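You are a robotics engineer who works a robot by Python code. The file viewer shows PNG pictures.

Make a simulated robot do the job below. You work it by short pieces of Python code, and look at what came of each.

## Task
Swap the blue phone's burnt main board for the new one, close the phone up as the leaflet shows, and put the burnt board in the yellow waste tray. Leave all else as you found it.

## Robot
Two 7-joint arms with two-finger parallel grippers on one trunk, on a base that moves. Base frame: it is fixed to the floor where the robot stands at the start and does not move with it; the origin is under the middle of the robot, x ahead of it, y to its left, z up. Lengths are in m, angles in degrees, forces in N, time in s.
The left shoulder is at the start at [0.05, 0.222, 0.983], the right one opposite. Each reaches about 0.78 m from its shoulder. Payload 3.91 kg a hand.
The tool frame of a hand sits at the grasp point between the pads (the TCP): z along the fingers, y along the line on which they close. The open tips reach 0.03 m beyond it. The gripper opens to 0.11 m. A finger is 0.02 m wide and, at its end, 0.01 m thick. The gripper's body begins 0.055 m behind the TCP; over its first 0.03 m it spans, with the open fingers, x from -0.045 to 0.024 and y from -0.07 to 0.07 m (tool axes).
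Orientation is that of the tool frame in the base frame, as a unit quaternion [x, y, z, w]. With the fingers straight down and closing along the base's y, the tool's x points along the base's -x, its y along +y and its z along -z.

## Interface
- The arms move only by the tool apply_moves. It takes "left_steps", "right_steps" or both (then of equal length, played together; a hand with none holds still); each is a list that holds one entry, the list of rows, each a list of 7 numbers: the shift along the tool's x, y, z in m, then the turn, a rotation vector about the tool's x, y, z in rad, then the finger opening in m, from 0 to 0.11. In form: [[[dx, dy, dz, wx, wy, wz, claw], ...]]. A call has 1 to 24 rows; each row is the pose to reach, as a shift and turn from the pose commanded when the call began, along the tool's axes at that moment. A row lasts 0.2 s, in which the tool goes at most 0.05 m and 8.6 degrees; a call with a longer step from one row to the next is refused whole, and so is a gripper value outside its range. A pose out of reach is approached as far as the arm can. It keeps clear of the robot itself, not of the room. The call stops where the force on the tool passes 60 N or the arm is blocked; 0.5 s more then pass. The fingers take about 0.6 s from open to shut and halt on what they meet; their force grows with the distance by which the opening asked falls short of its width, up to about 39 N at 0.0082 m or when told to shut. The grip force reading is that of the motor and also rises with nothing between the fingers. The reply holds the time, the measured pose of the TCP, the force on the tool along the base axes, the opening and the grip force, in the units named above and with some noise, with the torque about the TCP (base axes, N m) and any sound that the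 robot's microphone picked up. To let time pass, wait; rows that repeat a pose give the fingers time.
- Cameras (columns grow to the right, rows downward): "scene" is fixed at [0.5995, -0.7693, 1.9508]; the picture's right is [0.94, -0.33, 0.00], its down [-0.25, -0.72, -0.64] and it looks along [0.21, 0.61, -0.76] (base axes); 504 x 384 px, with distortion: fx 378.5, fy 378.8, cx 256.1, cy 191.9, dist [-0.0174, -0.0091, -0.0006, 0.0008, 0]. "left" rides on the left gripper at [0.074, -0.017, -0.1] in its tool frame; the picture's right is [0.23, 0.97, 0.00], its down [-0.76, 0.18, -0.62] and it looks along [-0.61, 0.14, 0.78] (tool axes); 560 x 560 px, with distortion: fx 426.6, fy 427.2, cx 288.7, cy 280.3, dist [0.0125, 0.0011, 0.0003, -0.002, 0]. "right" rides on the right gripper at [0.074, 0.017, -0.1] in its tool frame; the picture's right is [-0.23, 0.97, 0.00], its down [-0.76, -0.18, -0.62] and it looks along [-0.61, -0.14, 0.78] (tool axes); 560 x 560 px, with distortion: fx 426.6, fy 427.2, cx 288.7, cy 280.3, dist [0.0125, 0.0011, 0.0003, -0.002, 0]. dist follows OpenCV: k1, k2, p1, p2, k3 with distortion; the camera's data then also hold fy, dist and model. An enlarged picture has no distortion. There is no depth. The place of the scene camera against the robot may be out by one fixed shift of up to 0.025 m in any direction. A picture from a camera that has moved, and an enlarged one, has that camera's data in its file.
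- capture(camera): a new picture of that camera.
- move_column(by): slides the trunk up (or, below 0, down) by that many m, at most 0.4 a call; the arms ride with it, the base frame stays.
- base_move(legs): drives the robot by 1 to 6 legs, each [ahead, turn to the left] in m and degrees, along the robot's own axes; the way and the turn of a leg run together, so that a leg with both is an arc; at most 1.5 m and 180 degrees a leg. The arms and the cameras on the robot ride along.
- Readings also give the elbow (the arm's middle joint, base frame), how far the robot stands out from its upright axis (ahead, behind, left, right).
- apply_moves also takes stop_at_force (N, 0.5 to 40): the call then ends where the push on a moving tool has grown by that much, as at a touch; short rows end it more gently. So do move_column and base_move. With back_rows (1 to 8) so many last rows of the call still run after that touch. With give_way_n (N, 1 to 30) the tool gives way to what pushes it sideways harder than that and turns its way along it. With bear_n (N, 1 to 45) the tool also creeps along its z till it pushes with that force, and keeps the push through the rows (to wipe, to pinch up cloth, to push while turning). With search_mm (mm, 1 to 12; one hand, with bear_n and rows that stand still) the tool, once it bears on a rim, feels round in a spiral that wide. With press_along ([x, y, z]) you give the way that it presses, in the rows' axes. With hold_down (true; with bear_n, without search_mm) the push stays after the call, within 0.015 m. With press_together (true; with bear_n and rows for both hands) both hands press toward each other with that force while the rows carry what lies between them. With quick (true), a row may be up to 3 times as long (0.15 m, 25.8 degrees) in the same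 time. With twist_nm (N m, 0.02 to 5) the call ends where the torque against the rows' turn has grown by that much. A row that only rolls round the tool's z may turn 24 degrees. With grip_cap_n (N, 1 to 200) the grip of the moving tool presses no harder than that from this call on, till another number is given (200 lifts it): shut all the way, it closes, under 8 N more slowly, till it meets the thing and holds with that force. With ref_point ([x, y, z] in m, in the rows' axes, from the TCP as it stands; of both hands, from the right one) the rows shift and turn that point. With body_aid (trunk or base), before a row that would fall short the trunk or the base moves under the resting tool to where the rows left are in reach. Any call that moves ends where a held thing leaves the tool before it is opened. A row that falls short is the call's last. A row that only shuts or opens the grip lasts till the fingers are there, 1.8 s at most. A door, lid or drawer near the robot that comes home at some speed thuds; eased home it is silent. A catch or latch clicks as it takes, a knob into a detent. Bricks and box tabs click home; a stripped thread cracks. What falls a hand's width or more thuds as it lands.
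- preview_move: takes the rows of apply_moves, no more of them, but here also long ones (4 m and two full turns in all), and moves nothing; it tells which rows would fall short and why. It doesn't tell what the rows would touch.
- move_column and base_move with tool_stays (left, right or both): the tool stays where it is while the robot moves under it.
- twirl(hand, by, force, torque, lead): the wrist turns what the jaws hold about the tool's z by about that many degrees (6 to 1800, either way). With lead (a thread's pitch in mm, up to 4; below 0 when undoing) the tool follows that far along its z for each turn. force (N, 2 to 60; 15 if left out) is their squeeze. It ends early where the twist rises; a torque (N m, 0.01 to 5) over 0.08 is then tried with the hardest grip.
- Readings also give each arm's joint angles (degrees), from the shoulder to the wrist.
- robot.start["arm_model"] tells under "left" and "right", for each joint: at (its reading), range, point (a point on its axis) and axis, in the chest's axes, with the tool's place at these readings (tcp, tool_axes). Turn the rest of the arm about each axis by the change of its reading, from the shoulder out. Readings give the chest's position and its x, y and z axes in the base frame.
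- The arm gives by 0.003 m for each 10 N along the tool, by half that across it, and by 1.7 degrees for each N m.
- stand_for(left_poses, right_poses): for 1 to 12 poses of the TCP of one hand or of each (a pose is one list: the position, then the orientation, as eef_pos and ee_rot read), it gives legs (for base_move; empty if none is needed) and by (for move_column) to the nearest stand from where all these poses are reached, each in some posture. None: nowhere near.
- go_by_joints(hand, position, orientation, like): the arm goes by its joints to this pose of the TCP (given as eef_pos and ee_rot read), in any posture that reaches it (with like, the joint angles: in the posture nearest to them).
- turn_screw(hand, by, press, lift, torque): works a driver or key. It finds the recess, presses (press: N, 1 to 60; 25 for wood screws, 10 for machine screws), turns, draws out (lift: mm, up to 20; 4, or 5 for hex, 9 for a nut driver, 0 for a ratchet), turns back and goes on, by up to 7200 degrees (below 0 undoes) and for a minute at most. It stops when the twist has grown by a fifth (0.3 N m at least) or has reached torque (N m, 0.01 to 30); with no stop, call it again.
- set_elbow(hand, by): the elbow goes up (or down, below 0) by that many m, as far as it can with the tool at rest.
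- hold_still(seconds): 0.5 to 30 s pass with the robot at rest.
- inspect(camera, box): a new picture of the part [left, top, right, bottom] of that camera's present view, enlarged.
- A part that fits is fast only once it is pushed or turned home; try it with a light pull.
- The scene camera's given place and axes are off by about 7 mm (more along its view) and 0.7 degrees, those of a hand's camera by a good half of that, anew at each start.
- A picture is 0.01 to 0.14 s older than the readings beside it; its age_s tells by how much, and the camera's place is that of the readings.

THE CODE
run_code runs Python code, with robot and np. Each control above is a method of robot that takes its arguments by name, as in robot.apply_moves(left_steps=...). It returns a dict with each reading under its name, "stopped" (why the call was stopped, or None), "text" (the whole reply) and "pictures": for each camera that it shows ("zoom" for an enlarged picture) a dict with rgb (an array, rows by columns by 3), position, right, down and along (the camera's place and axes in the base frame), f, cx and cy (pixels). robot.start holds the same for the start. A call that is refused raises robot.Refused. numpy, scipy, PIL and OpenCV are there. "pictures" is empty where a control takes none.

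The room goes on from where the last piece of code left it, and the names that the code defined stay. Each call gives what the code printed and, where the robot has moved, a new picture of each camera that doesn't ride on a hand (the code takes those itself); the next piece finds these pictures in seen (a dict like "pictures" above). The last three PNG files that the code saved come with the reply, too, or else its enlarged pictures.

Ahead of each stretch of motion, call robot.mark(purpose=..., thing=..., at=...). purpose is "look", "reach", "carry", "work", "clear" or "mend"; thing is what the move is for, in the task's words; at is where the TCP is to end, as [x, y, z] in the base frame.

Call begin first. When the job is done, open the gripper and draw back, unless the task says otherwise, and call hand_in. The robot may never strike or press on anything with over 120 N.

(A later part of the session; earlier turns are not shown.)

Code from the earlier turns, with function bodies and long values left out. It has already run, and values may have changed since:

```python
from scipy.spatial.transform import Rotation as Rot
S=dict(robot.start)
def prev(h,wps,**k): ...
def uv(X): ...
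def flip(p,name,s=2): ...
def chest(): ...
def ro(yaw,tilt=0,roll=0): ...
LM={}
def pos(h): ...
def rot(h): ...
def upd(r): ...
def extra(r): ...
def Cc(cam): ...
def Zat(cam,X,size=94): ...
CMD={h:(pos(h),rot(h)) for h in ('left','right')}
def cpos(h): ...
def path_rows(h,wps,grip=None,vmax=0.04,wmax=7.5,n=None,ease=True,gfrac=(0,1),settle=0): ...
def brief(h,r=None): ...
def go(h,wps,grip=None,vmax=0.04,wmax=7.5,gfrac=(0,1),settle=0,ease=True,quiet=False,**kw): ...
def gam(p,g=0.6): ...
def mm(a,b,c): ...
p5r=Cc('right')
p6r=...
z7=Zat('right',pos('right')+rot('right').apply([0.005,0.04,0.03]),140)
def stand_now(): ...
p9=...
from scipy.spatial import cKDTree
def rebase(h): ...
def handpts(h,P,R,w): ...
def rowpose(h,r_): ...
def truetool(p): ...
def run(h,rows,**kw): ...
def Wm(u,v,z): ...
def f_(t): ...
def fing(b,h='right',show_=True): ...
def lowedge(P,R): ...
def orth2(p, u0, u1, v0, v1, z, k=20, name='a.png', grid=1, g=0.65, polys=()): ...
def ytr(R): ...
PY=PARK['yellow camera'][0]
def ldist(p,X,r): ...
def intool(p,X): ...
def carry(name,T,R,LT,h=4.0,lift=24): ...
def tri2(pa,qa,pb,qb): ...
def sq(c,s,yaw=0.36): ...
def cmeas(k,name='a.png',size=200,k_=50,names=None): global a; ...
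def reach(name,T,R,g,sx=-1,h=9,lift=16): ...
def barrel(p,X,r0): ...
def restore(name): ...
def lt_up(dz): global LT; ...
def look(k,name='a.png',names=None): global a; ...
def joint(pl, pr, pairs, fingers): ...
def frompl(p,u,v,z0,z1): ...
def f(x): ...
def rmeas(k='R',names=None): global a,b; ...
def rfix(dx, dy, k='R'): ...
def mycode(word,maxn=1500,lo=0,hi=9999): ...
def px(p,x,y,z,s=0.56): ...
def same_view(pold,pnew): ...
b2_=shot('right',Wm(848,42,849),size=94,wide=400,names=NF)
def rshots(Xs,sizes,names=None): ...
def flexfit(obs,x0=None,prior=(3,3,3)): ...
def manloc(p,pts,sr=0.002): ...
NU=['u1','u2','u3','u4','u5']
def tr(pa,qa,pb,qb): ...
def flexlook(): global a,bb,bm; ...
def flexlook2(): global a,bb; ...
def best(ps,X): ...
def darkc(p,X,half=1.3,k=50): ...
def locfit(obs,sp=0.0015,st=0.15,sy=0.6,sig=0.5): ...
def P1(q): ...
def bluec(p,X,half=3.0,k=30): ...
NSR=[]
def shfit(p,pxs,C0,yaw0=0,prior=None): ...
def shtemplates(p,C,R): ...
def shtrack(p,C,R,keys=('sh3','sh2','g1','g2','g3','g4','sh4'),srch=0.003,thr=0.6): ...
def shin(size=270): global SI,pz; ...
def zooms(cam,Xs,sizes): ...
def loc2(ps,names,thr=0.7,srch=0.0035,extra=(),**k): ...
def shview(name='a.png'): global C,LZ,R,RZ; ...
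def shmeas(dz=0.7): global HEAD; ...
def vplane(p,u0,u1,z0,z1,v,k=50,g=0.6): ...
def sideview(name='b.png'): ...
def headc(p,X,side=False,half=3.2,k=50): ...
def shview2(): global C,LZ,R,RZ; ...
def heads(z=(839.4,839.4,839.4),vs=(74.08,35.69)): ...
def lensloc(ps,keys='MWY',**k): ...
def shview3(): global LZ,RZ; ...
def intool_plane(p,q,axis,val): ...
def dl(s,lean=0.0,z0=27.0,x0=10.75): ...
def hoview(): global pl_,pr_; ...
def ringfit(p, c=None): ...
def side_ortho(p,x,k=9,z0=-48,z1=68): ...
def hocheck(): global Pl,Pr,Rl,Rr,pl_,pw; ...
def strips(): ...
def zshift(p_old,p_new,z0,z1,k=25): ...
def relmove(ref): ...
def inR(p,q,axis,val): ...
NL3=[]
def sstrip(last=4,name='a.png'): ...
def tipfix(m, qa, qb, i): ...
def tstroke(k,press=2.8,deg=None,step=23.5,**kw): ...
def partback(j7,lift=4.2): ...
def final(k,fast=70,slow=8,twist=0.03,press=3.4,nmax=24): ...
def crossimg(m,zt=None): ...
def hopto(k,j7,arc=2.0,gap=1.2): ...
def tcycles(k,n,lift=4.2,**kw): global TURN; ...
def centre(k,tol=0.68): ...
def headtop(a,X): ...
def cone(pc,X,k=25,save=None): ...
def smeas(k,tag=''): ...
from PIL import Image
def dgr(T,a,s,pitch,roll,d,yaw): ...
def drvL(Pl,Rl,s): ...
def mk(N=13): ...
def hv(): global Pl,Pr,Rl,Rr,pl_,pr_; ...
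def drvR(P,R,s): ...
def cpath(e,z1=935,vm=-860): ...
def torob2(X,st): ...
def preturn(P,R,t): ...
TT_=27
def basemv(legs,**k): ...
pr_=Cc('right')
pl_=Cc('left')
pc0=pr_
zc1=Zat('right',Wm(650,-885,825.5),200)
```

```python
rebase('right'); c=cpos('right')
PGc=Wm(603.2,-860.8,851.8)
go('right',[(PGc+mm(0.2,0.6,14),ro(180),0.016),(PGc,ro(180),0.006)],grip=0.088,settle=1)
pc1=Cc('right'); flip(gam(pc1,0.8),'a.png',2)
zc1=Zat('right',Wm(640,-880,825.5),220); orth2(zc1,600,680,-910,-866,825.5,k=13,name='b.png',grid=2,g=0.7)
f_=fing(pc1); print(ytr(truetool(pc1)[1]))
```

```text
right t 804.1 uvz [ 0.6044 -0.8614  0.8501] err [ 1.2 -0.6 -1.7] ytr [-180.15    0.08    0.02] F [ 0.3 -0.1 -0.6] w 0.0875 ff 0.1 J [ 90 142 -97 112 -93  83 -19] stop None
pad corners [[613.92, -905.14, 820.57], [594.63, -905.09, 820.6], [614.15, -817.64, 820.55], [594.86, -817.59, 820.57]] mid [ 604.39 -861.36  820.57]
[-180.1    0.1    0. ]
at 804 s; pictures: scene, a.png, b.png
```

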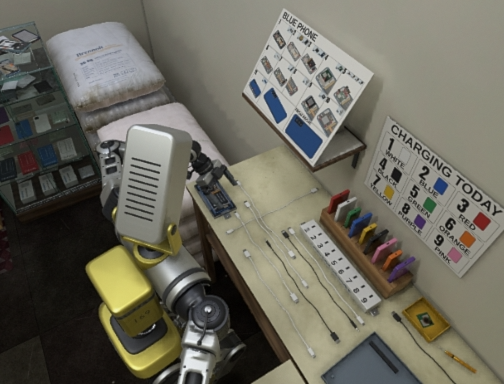

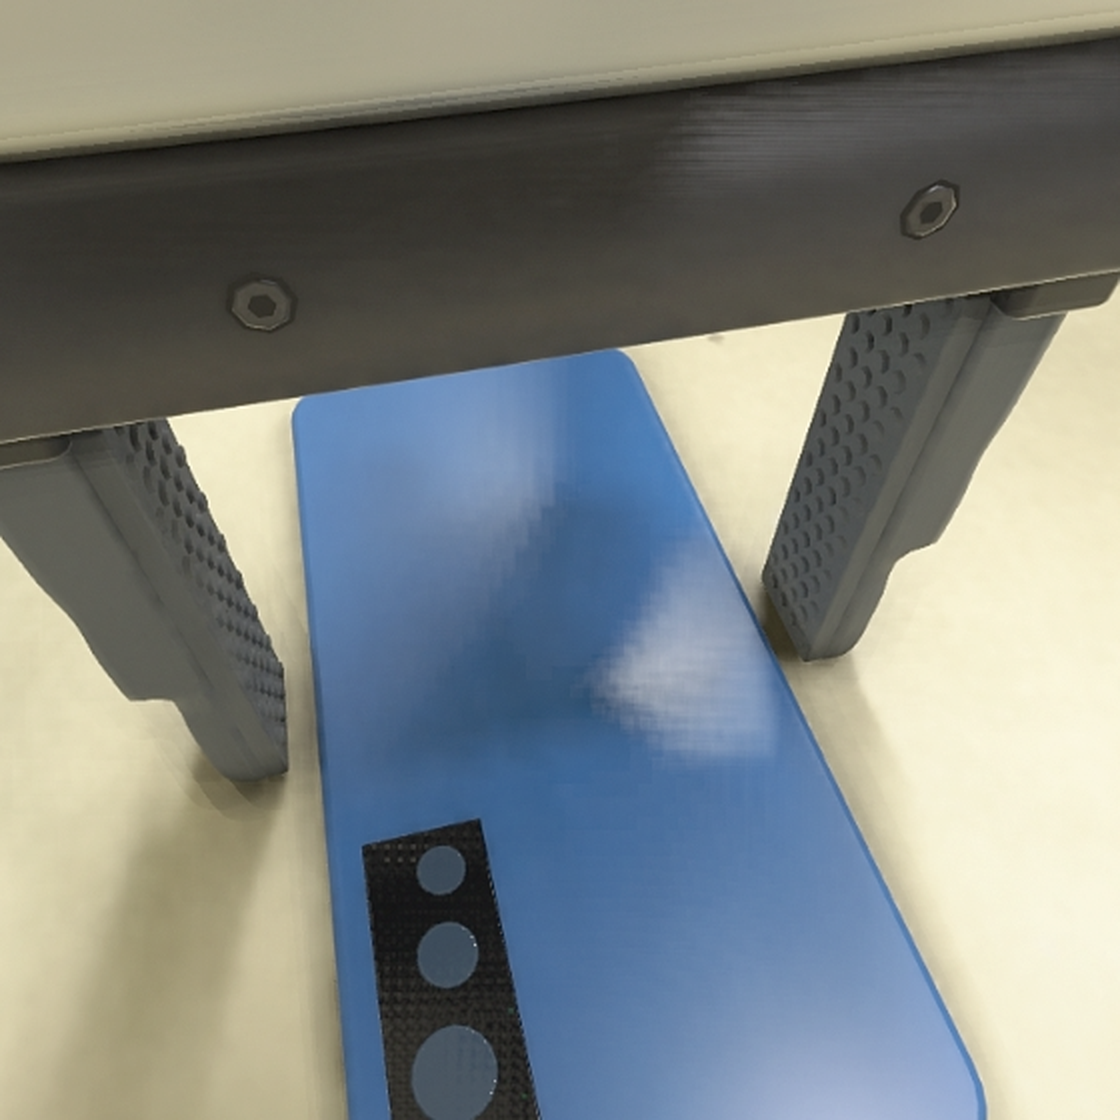

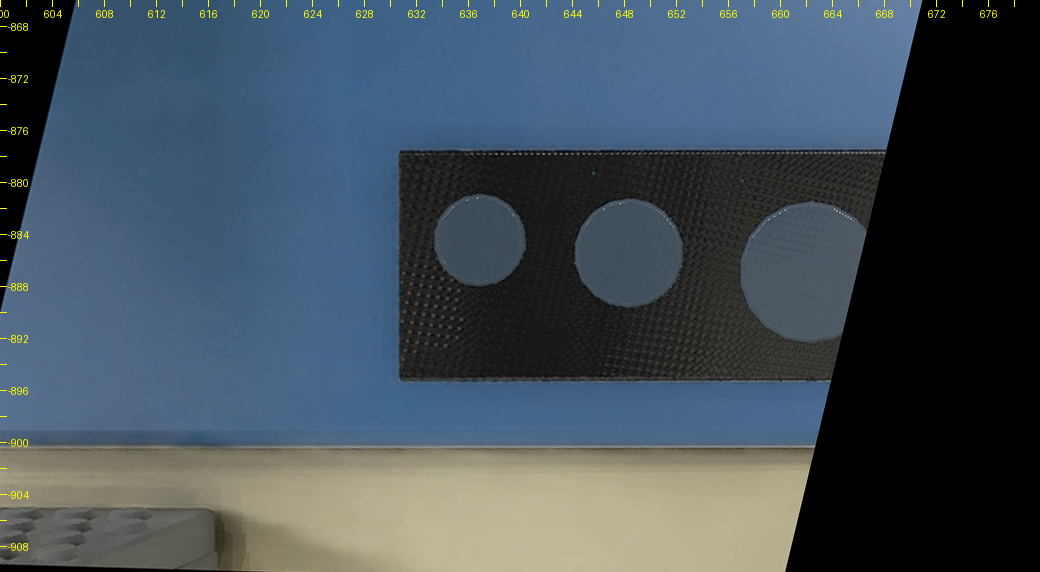

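```python
r=run('right',[[0,0,0,0,0,0,0.0]]*4,grip_cap_n=28)
pc2=Cc('right'); flip(gam(pc2,0.8),'a.png',2)
```

```text
right t 805.5 uvz [ 0.6044 -0.8615  0.8501] err [ 1.2 -0.7 -1.7] ytr [-180.15    0.08    0.02] F [ 0.  -0.3  0. ] w 0.0781 ff 22.5 J [ 90 142 -97 112 -93  83 -19] stop None
  > left_mean force: [-0.28, -0.05, 0.12]
  > right_mean force: [0.01, -0.03, -0.08]
  M [-0.01, 0.04, 0.02]
at 806 s; pictures: scene, a.png
```

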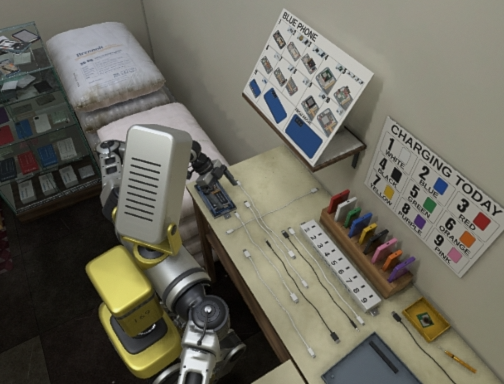

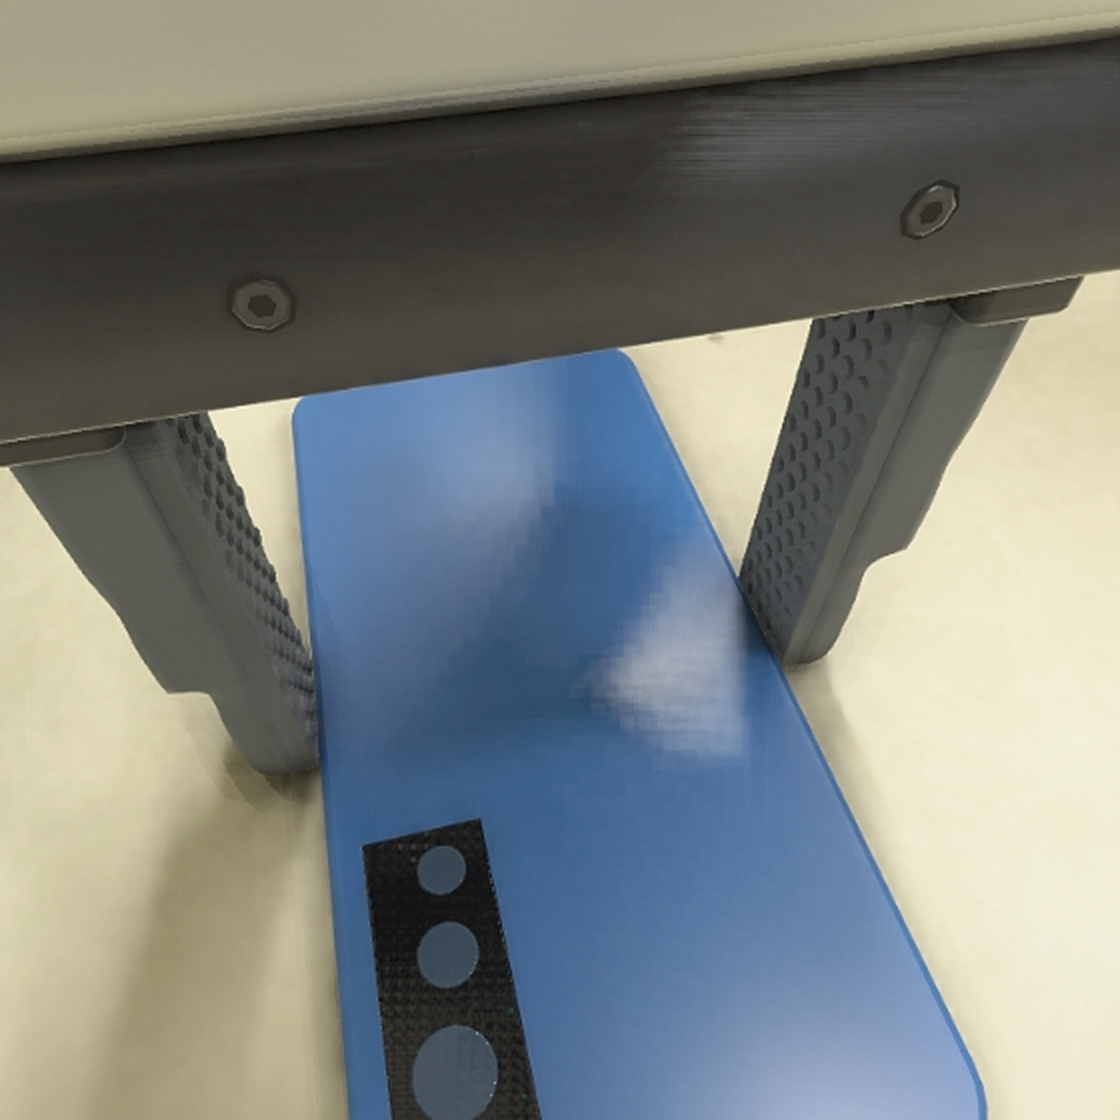

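```python
robot.mark(purpose='carry',thing='back cover',at=[float(x) for x in Wm(777.6,12.7,865)])
c=cpos('right')
go('right',[(c+mm(0,0,10),None,0.008),(c+mm(22,6,62),None,0.025)])
assert 0.075<S['right_grip_width']<0.08
pc3=Cc('right'); flip(gam(pc3,0.8),'a.png',1)
print(np.abs(pc3['rgb'].astype(float)-pc2['rgb'])[60:130,300:380].mean())
r=basemv([[0,float(TT_)]])
pc4=Cc('right'); flip(gam(pc4,0.8),'b.png',2)
```

```text
right t 806.9 uvz [ 0.6232 -0.8568  0.9128] err [-2. -2. -1.] ytr [-180.19    0.06    0.04] F [-0.4 -1.5 -0.7] w 0.0781 ff 23.3 J [ 86 139 -85 113 -86  92 -16] stop None
1.8705357142857142
stand (array([ 0.4375, -0.3037]), np.float64(37.3)) stop None
left t 808.7 uvz [0.6322 0.1022 0.9009] err [ 0.9  0.1 -2. ] ytr [-26.67  38.02  -0.02] F [-0.1  0.2 -0.2] w 0.1079 ff 0.1 J [ 50  73 -50 124  94 -60 -20] stop None
right t 808.7 uvz [ 0.8607 -0.7064  0.9123] err [-0.5 -1.7 -1.5] ytr [-152.52    0.12    0.04] F [-0.2  0.1  0.4] w 0.0781 ff 23.3 J [ 86 139 -84 113 -86  92 -16] stop None
at 809 s; pictures: scene, a.png, b.png
```

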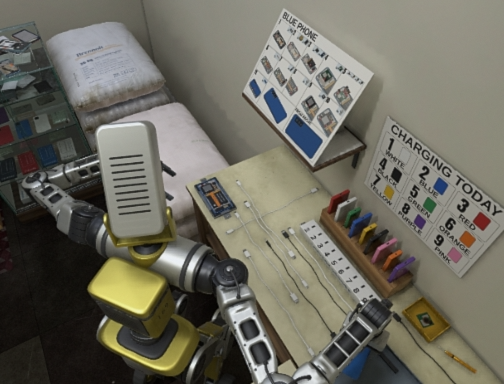

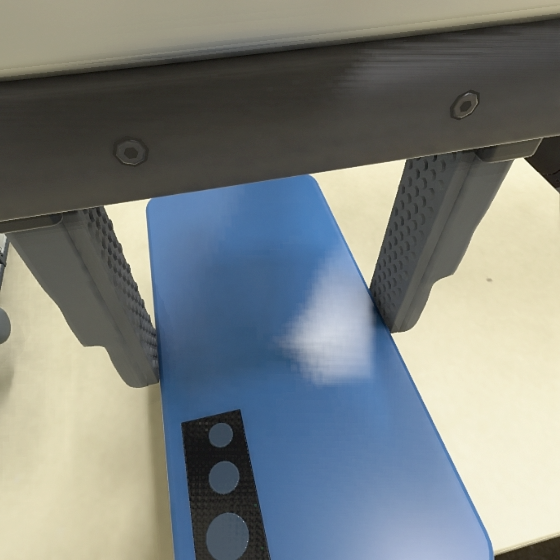

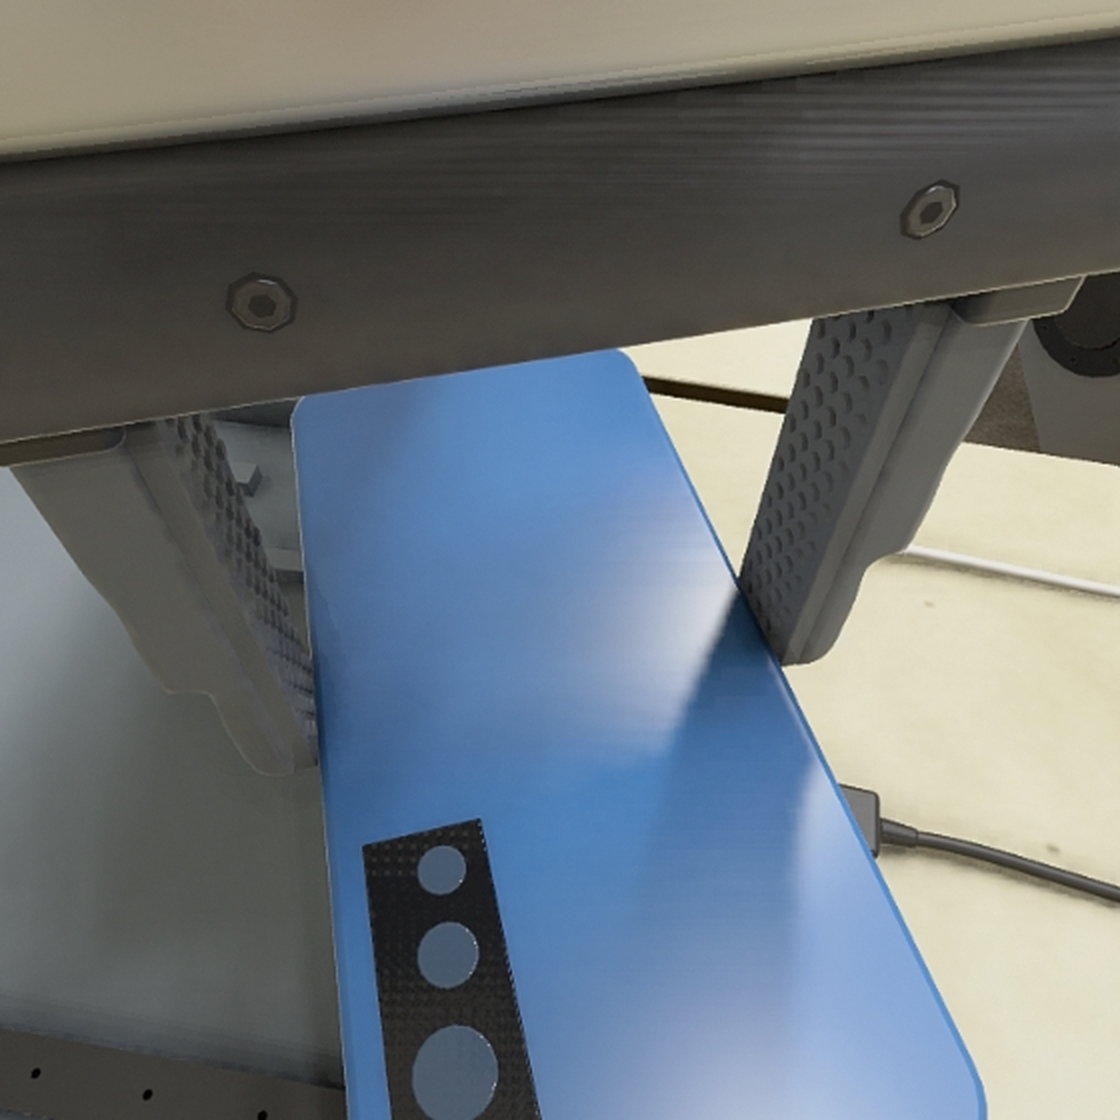

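```python
LW0=zooms('left',[Wm(775,20,836),Wm(745,80,836),Wm(810,85,836),Wm(745,-55,836),Wm(810,-55,836),Wm(775,55,837),Wm(740,15,836),Wm(785,5,837)],[330,94,94,94,94,170,94,130])
LW0=loc2(LW0,NL3,srch=0.005)
print(NL3,NSR,NU)
def ispic(x): return isinstance(x,dict) and 'rgb' in x and 'position' in x
out=[]
for k,v in list(globals().items()):
    vs=[(k,v)] if ispic(v) else ([(k+'[%d]'%i,x) for i,x in enumerate(v) if ispic(x)] if isinstance(v,(list,tuple)) and len(v)<12 else [])
    for n_,p in vs:
        try:
            o=uv(p['position'])
            if p['f']<800 and abs(o[0]-0.777)<0.12 and abs(o[1])<0.2 and o[2]<1.12: out.append((n_,int(p['f']),(o*1000).round().astype(int).tolist(),uv(p['along']).round(1).tolist()))
        except Exception: pass
for o in out: print(o)
flip(gam(p5r,0.7),'a.png',2)
```

```text
['SR', 'SM', 'SW', 'SY', 'Sg1', 'Sg2', 'Sg3', 'Sg4', 'Sya', 'Syb', 'Syd'] d [-0.88 -1.72  1.55] [-0.2   0.05  0.29] px res [0.6 0.3 0.4 0.5 0.5 0.4 0.3 0.3 0.2 0.  0.3]
['SR', 'SM', 'SW', 'SY', 'Sg1', 'Sg2', 'Sg3', 'Sg4', 'Sya', 'Syb', 'Syd'] ['RR', 'RM', 'RW', 'RY', 'Rya', 'Ryb', 'Ryc', 'Ryd', 'RL', 'RL2', 'Rf', 'Rf2', 'RD', 'RD2', 'Rg3', 'Rq1', 'Rm1', 'Rm2', 'Rt1', 'Rt2', 'Rp3'] ['u1', 'u2', 'u3', 'u4', 'u5']
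('p', 797, [853, 48, 1097], [-0.4, -0.5, -0.8])
('b[1]', 598, [803, -99, 1010], [-0.0, 0.3, -1.0])
('p1r', 426, [783, 110, 1070], [-0.1, -0.6, -0.8])
('z1r', 797, [783, 110, 1070], [-0.1, -0.6, -0.8])
('p2r', 426, [794, 86, 967], [-0.1, -0.6, -0.8])
('p4r', 426, [795, 91, 966], [-0.1, -0.6, -0.8])
('c0', 426, [803, -98, 1009], [-0.0, 0.3, -1.0])
('p5r', 426, [796, 91, 964], [-0.1, -0.6, -0.8])
('pp1r', 426, [785, 114, 1069], [-0.1, -0.6, -0.8])
('p9', 426, [704, 34, 1001], [0.6, 0.1, -0.8])
('p10', 426, [657, 27, 1001], [0.6, 0.3, -0.8])
('p14l', 426, [702, -24, 1017], [0.9, -0.4, -0.1])
('z15', 797, [714, -64, 1017], [0.9, -0.4, -0.1])
('z16', 599, [716, -63, 1017], [0.9, -0.4, -0.2])
('zr_', 797, [676, 20, 997], [0.6, 0.1, -0.8])
('z17', 599, [761, -45, 907], [0.5, -0.6, 0.6])
('z18l2', 599, [761, -44, 907], [0.5, -0.6, 0.6])
('p19l', 426, [760, -44, 906], [0.5, -0.6, 0.6])
('pr1[1]', 571, [710, 76, 969], [0.6, -0.1, -0.8])
('pl_', 426, [717, 51, 932], [0.7, -0.7, -0.2])
('zcamLw', 426, [773, 103, 952], [0.6, 0.0, -0.8])
('zcw', 571, [710, 85, 966], [0.6, -0.2, -0.8])
('q3[1]', 499, [796, -62, 983], [-0.1, 0.3, -0.9])
('BAYb[1]', 444, [863, 39, 962], [-0.8, 0.1, -0.6])
('bz[1]', 444, [861, 36, 950], [-0.8, 0.2, -0.6])
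('BAYz[1]', 444, [863, 39, 961], [-0.8, 0.1, -0.6])
('aQ[1]', 444, [801, 62, 986], [-0.1, -0.2, -1.0])
('aQ2[1]', 444, [801, 62, 988], [-0.1, -0.2, -1.0])
('a1[2]', 598, [737, 184, 935], [0.2, -0.8, -0.5])
('aM[1]', 444, [802, 94, 991], [-0.0, -0.2, -1.0])
('ZRr[1]', 444, [801, -102, 1009], [-0.0, 0.3, -1.0])
('aR[1]', 444, [737, 185, 935], [0.2, -0.8, -0.5])
('bz1[1]', 599, [802, -100, 1010], [-0.0, 0.3, -1.0])
('bz2[1]', 598, [802, -99, 1009], [-0.0, 0.3, -1.0])
('b1_[1]', 598, [803, -98, 1008], [-0.0, 0.3, -1.0])
('b2_[1]', 599, [803, -99, 1009], [-0.0, 0.3, -1.0])
('RZ[3]', 726, [700, -21, 1007], [0.4, 0.4, -0.8])
('pw2', 797, [854, 46, 1096], [-0.4, -0.5, -0.8])
at 809 s; pictures: a.png
```

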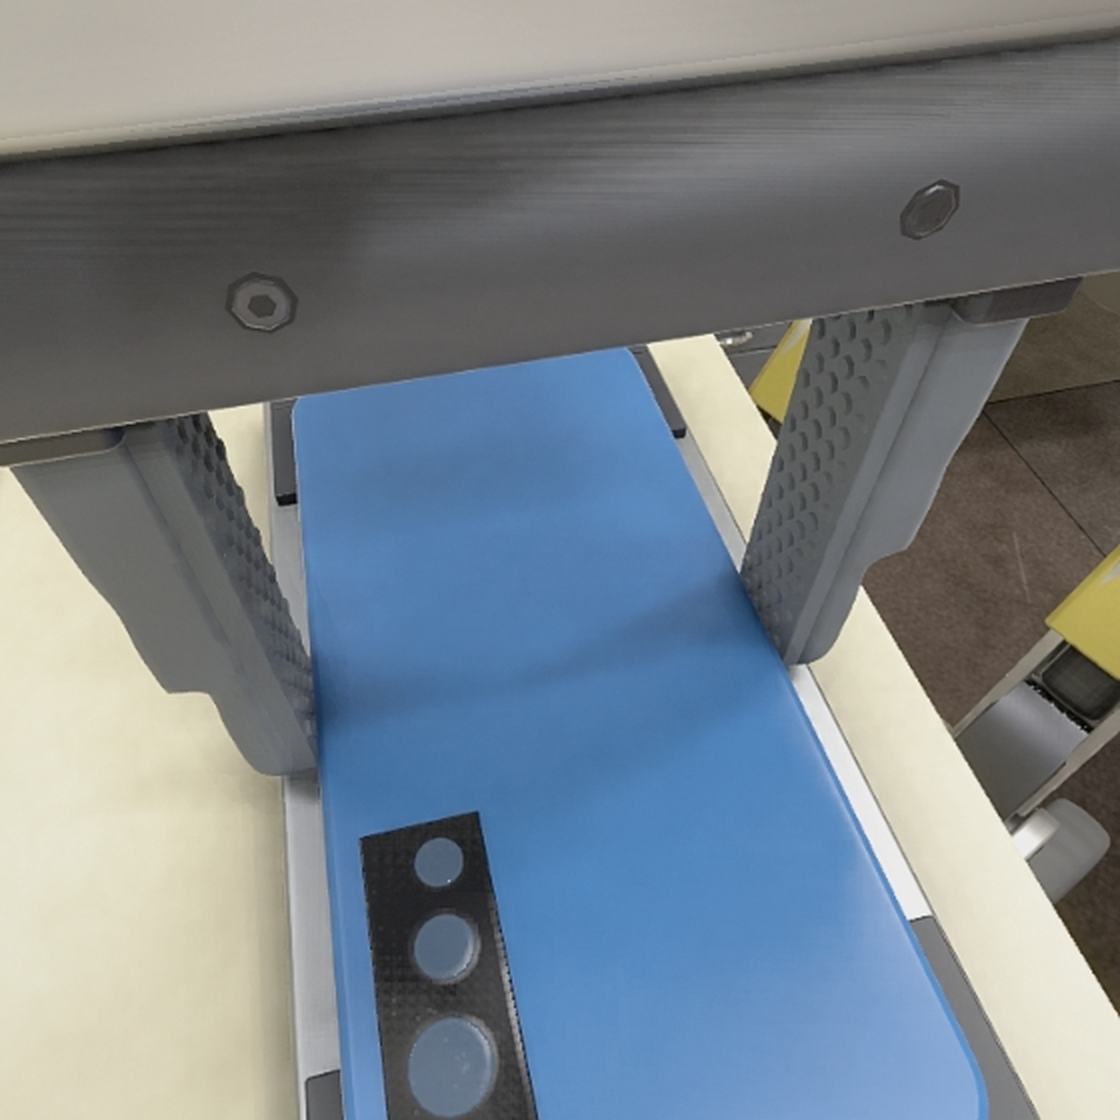

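```python
orth2(LW0[0],720,835,-85,110,832.5,k=6,name='a.png',grid=5,g=0.65)
orth2(p9,720,835,-85,110,832.5,k=6,name='b.png',grid=5,g=0.65)
orth2(b2_[1],720,835,-85,110,832.5,k=6,name='c.png',grid=5,g=0.65)
```

```text
at 809 s; pictures: a.png, b.png, c.png
```

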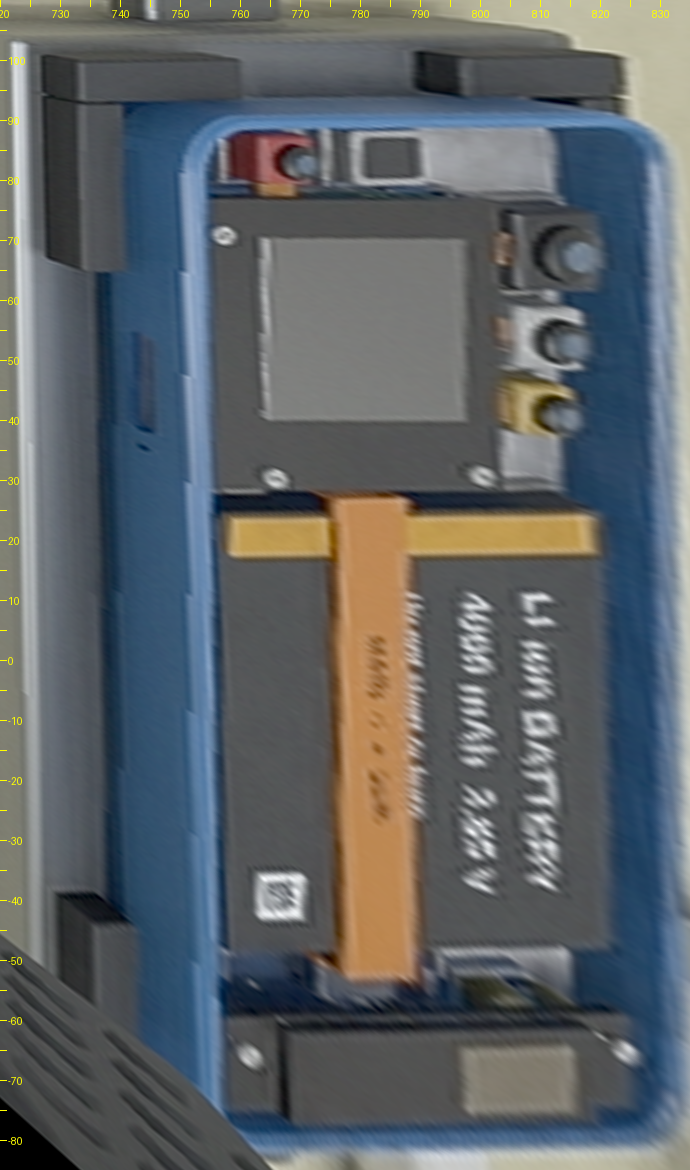

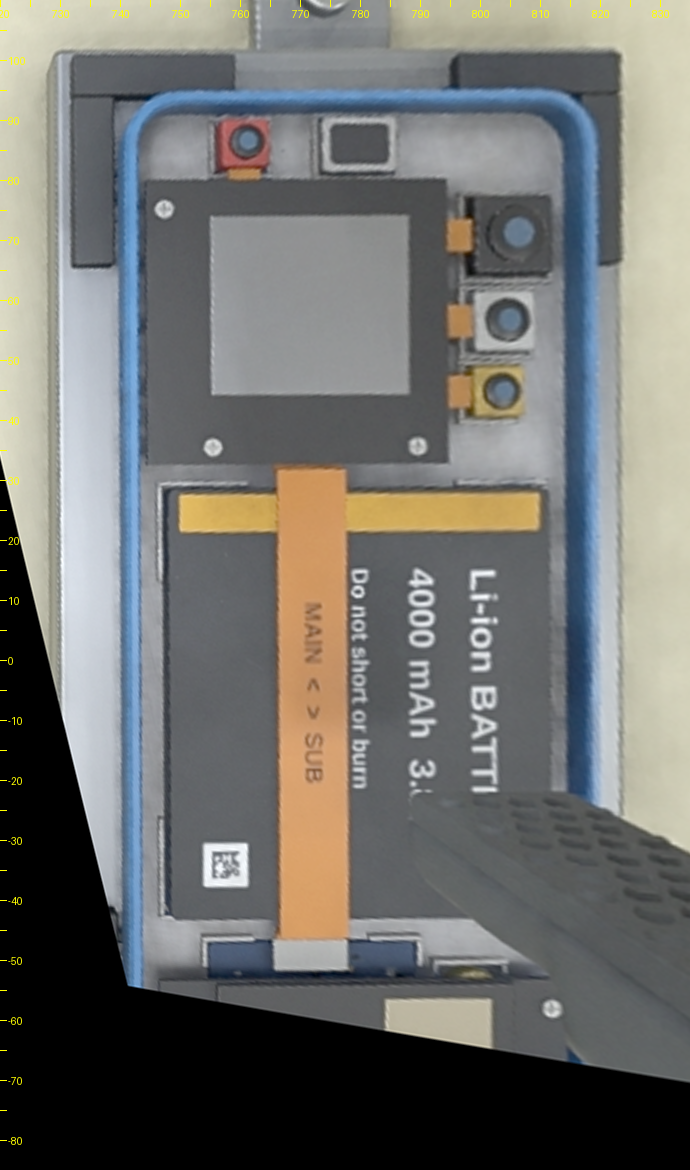

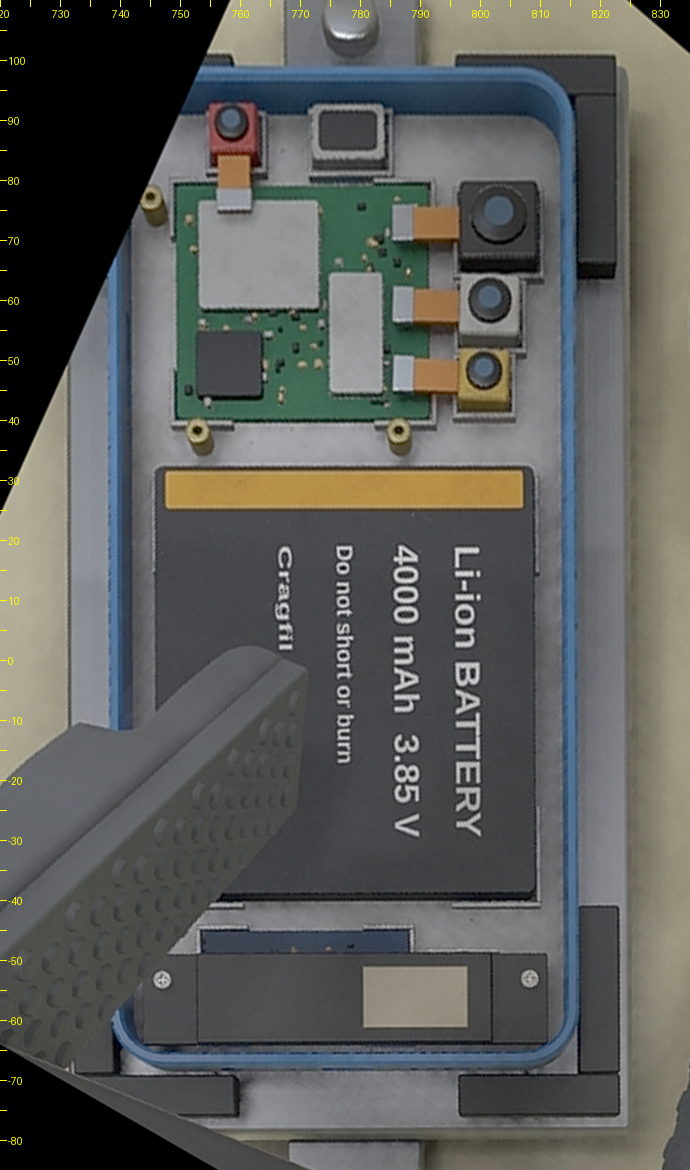

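```python
def tile(ims,nc):
    w=max(i.width for i in ims); h=max(i.height for i in ims); o=Image.new('RGB',(w*nc,h*((len(ims)+nc-1)//nc)))
    for k,i in enumerate(ims): o.paste(i,(w*(k%nc),h*(k//nc)))
    return o
def oo(p,uc,vc,z,h=7,k=20,g=0.6): return orth2(p,uc-h,uc+h,vc-h,vc+h,z,k=k,name=None,grid=1,g=g)
pB=b2_[1]
ims=[oo(pB,818,67,832.5),oo(pB,818,-41,832.5),oo(pB,798,-71,832.5),oo(pB,758,-71,832.5),
     oo(pB,818,67,838.3),oo(pB,818,-41,838.3),oo(pB,798,-66,838.3),oo(pB,758,-66,838.3),
     oo(pB,741,50,838.3),oo(pB,741,0,838.3),oo(pB,790,92,838.3),oo(pB,762,92,838.3),
     oo(pB,797,98,832.5),oo(pB,758,98,832.5),oo(pB,820,98,832.5),oo(pB,820,-72,832.5)]
tile(ims,4).save('a.png')
ims=[oo(p9,735,67,832.5),oo(p9,735,97,832.5),oo(p9,758,97,832.5),oo(p9,797,97,832.5),
     oo(p9,740,67,838.3),oo(p9,740,-40,838.3),oo(p9,758,92,838.3),oo(p9,797,92,838.3),
     oo(p9,814,67,838.3),oo(p9,814,-15,838.3),oo(p9,820,67,832.5),oo(p9,820,98,832.5)]
tile(ims,4).save('b.png')
```

```text
at 809 s; pictures: a.png, b.png
```

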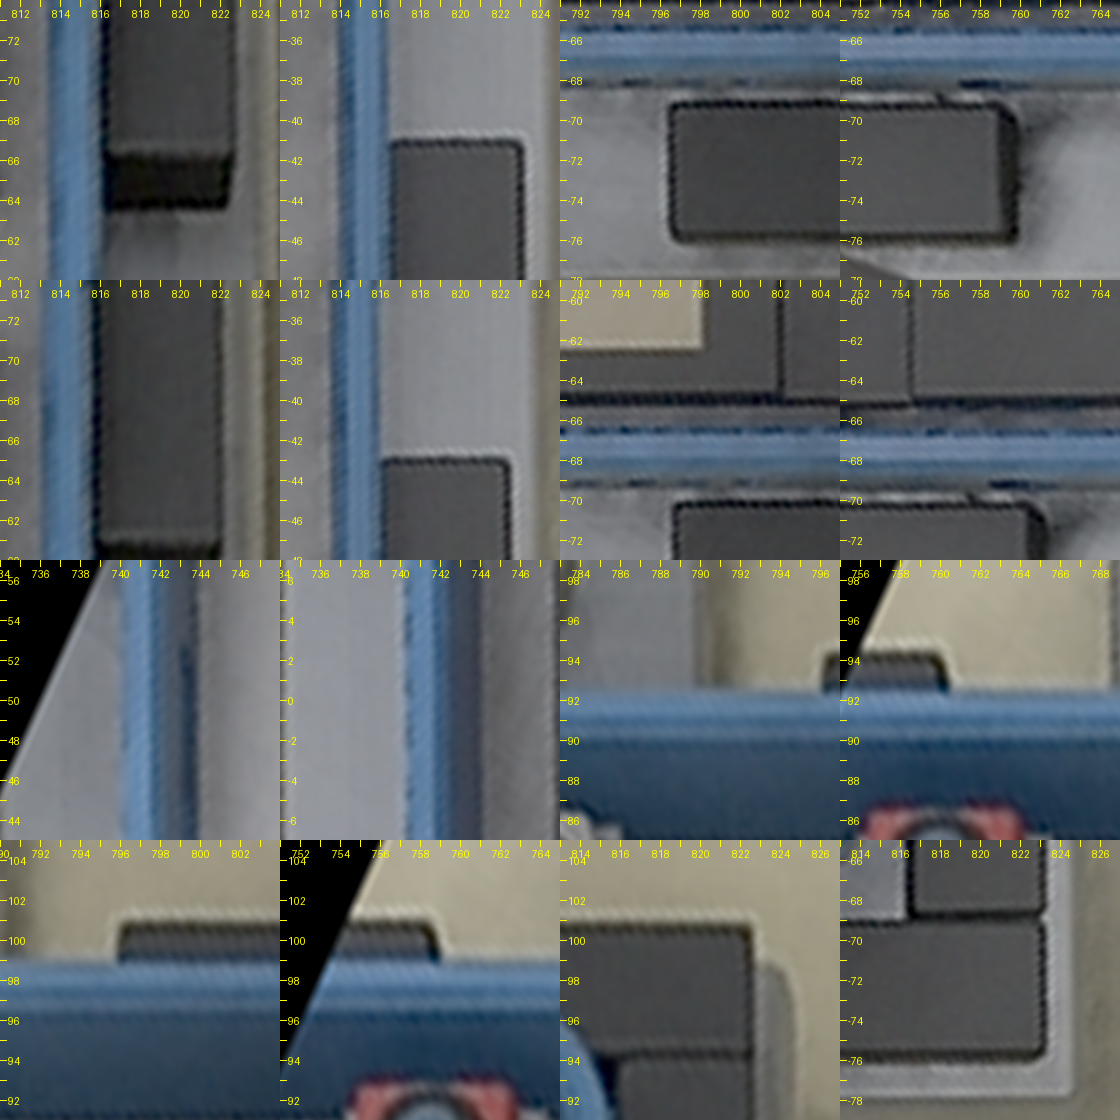

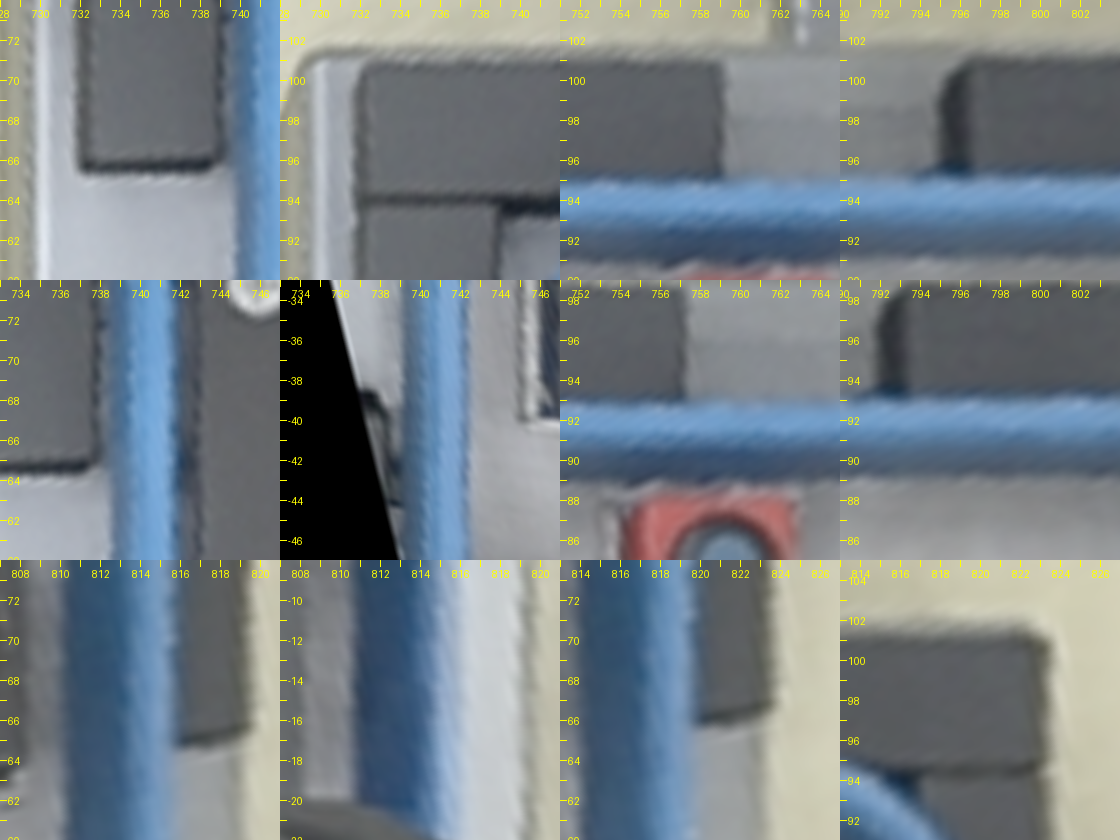

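```python
PCN=np.array([777.9,12.45]); PYAW=0.16; JC=np.array([777.48,12.5]); JYAW=0.2
rebase('right'); rebase('left')
PHV=Wm(777.9,12.2,872.5); RHV=ro(-90+PYAW)
wr=[(Wm(872,-460,922),ro(-128)),(Wm(845,-220,918),ro(-104)),(Wm(786,-25,898),ro(-91),0.04),(PHV+mm(0,-1,8),RHV,0.02),(PHV,RHV,0.005)]
pv=prev('right',wr,vmax=0.047,wmax=8)
rows=path_rows('right',wr,vmax=0.047,wmax=8); HL=cKDTree(handpts('left',pos('left'),rot('left'),0.11))
print(len(rows),min(HL.query(handpts('right',*rowpose('right',r_),0.078))[0].min() for r_ in rows))
if 'every row is in reach' in pv['text'] and len(rows)<=23:
    go('right',wr,vmax=0.047,wmax=8,settle=1)
    ph=Cc('right'); flip(gam(ph,0.7),'a.png',2); pl_=Zat('left',Wm(775,25,837),300); flip(gam(pl_,0.7),'b.png',2)
```

```text
21 every row is in reach
21 0.08870100740424668
right t 813.2 uvz [0.7767 0.0129 0.8728] err [-1.2  0.7  0.3] ytr [-89.98   0.17   0.08] F [ 0.9  0.6 -0.4] w 0.0781 ff 22.8 J [ 84   3 -84  75 -98  93  18] stop None
at 813 s; pictures: scene, a.png, b.png
```

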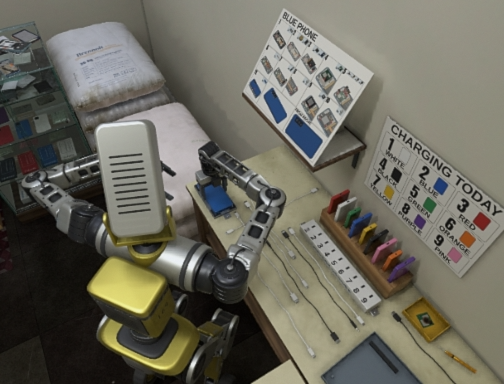

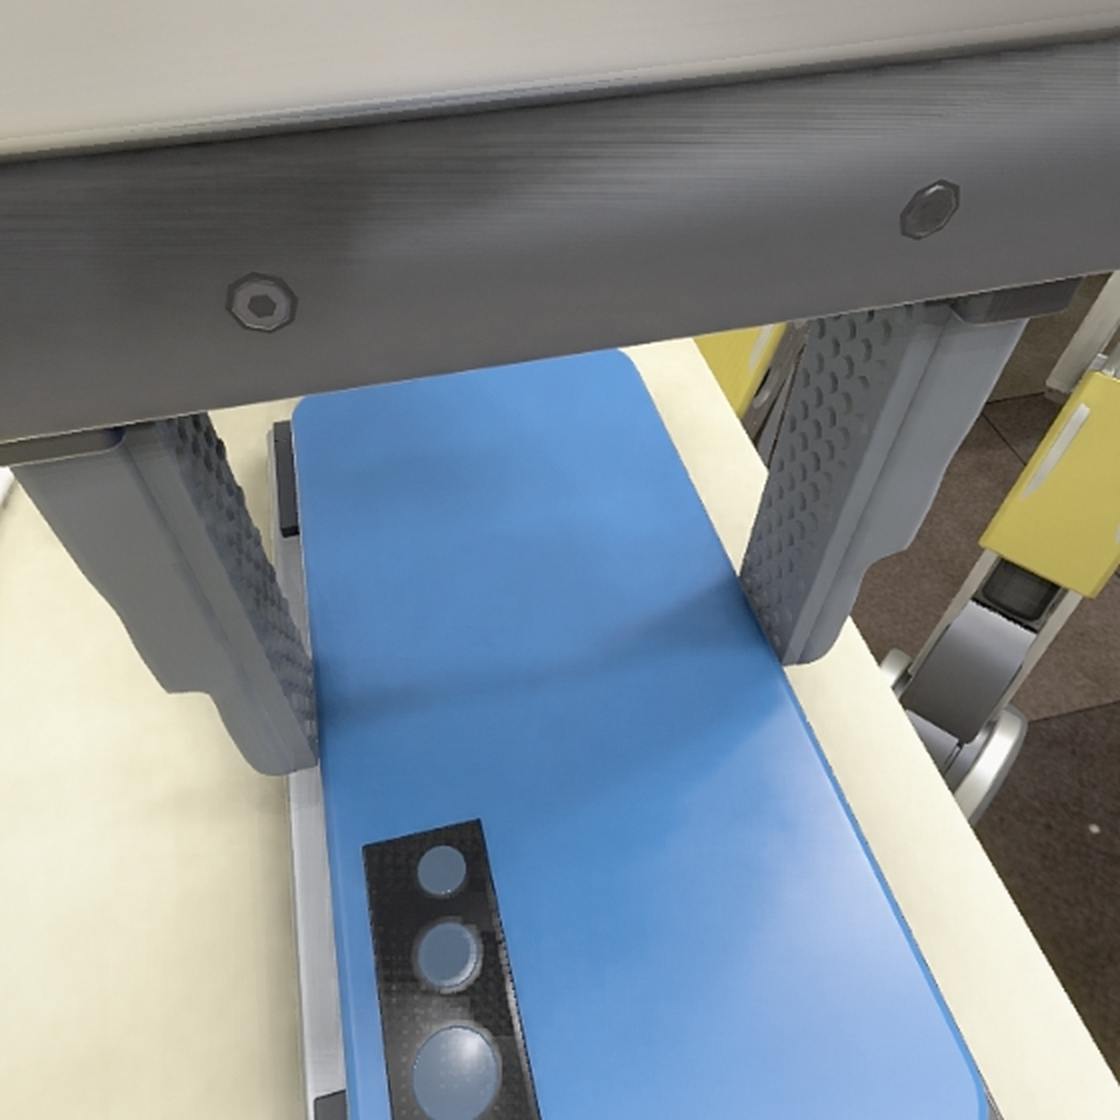

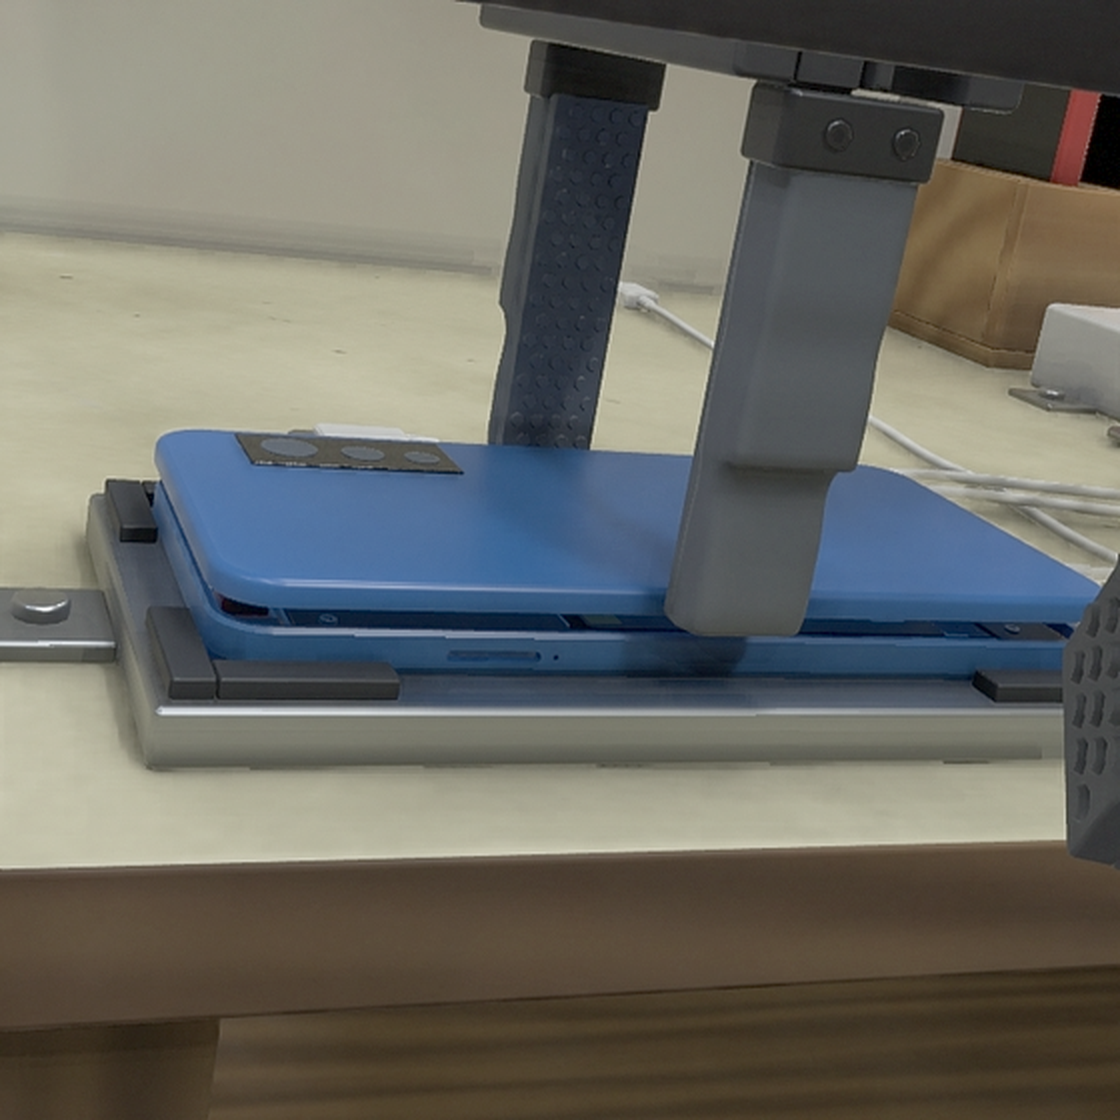

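```python
def jg(a,b,z=832.5,c=JC,yaw=JYAW):
    t=np.radians(yaw); return Wm(c[0]+a*np.cos(t)-b*np.sin(t),c[1]+a*np.sin(t)+b*np.cos(t),z)
def cshots():
    R_=zooms('right',[jg(45.4,53.6),jg(45.4,-53.6),jg(-45.4,53.6),jg(45.4,-88.4),jg(23,40,847)],[94,94,94,94,200])
    L_=zooms('left',[Wm(742,80,840),Wm(805,65,845),Wm(742,-45,838),Wm(775,45,840)],[94,94,94,200])
    return R_,L_
R_,L_=cshots()
ims=[oo(R_[0],821,66,832.5),oo(R_[1],821,-41,832.5),oo(R_[3],821,-73,832.5),oo(R_[2],734,66,832.5)]
ims+=[oo(LW0[1],733,97,832.5),oo(LW0[1],733,67,832.5),oo(LW0[2],820,98,832.5),oo(LW0[3],735,-41,832.5)]
tile(ims,4).save('a.png')
flip(gam(L_[0],0.6),'b.png',2); flip(gam(L_[1],0.6),'c.png',2)
print(uv(L_[0]['position'])*1000,uv(LW0[0]['position'])*1000,uv(R_[0]['position'])*1000)
```

```text
[522.369  140.4145 930.7907] [521.7527 138.4094 932.3268] [794.6647  90.3165 972.2475]
at 813 s; pictures: a.png, b.png, c.png
```

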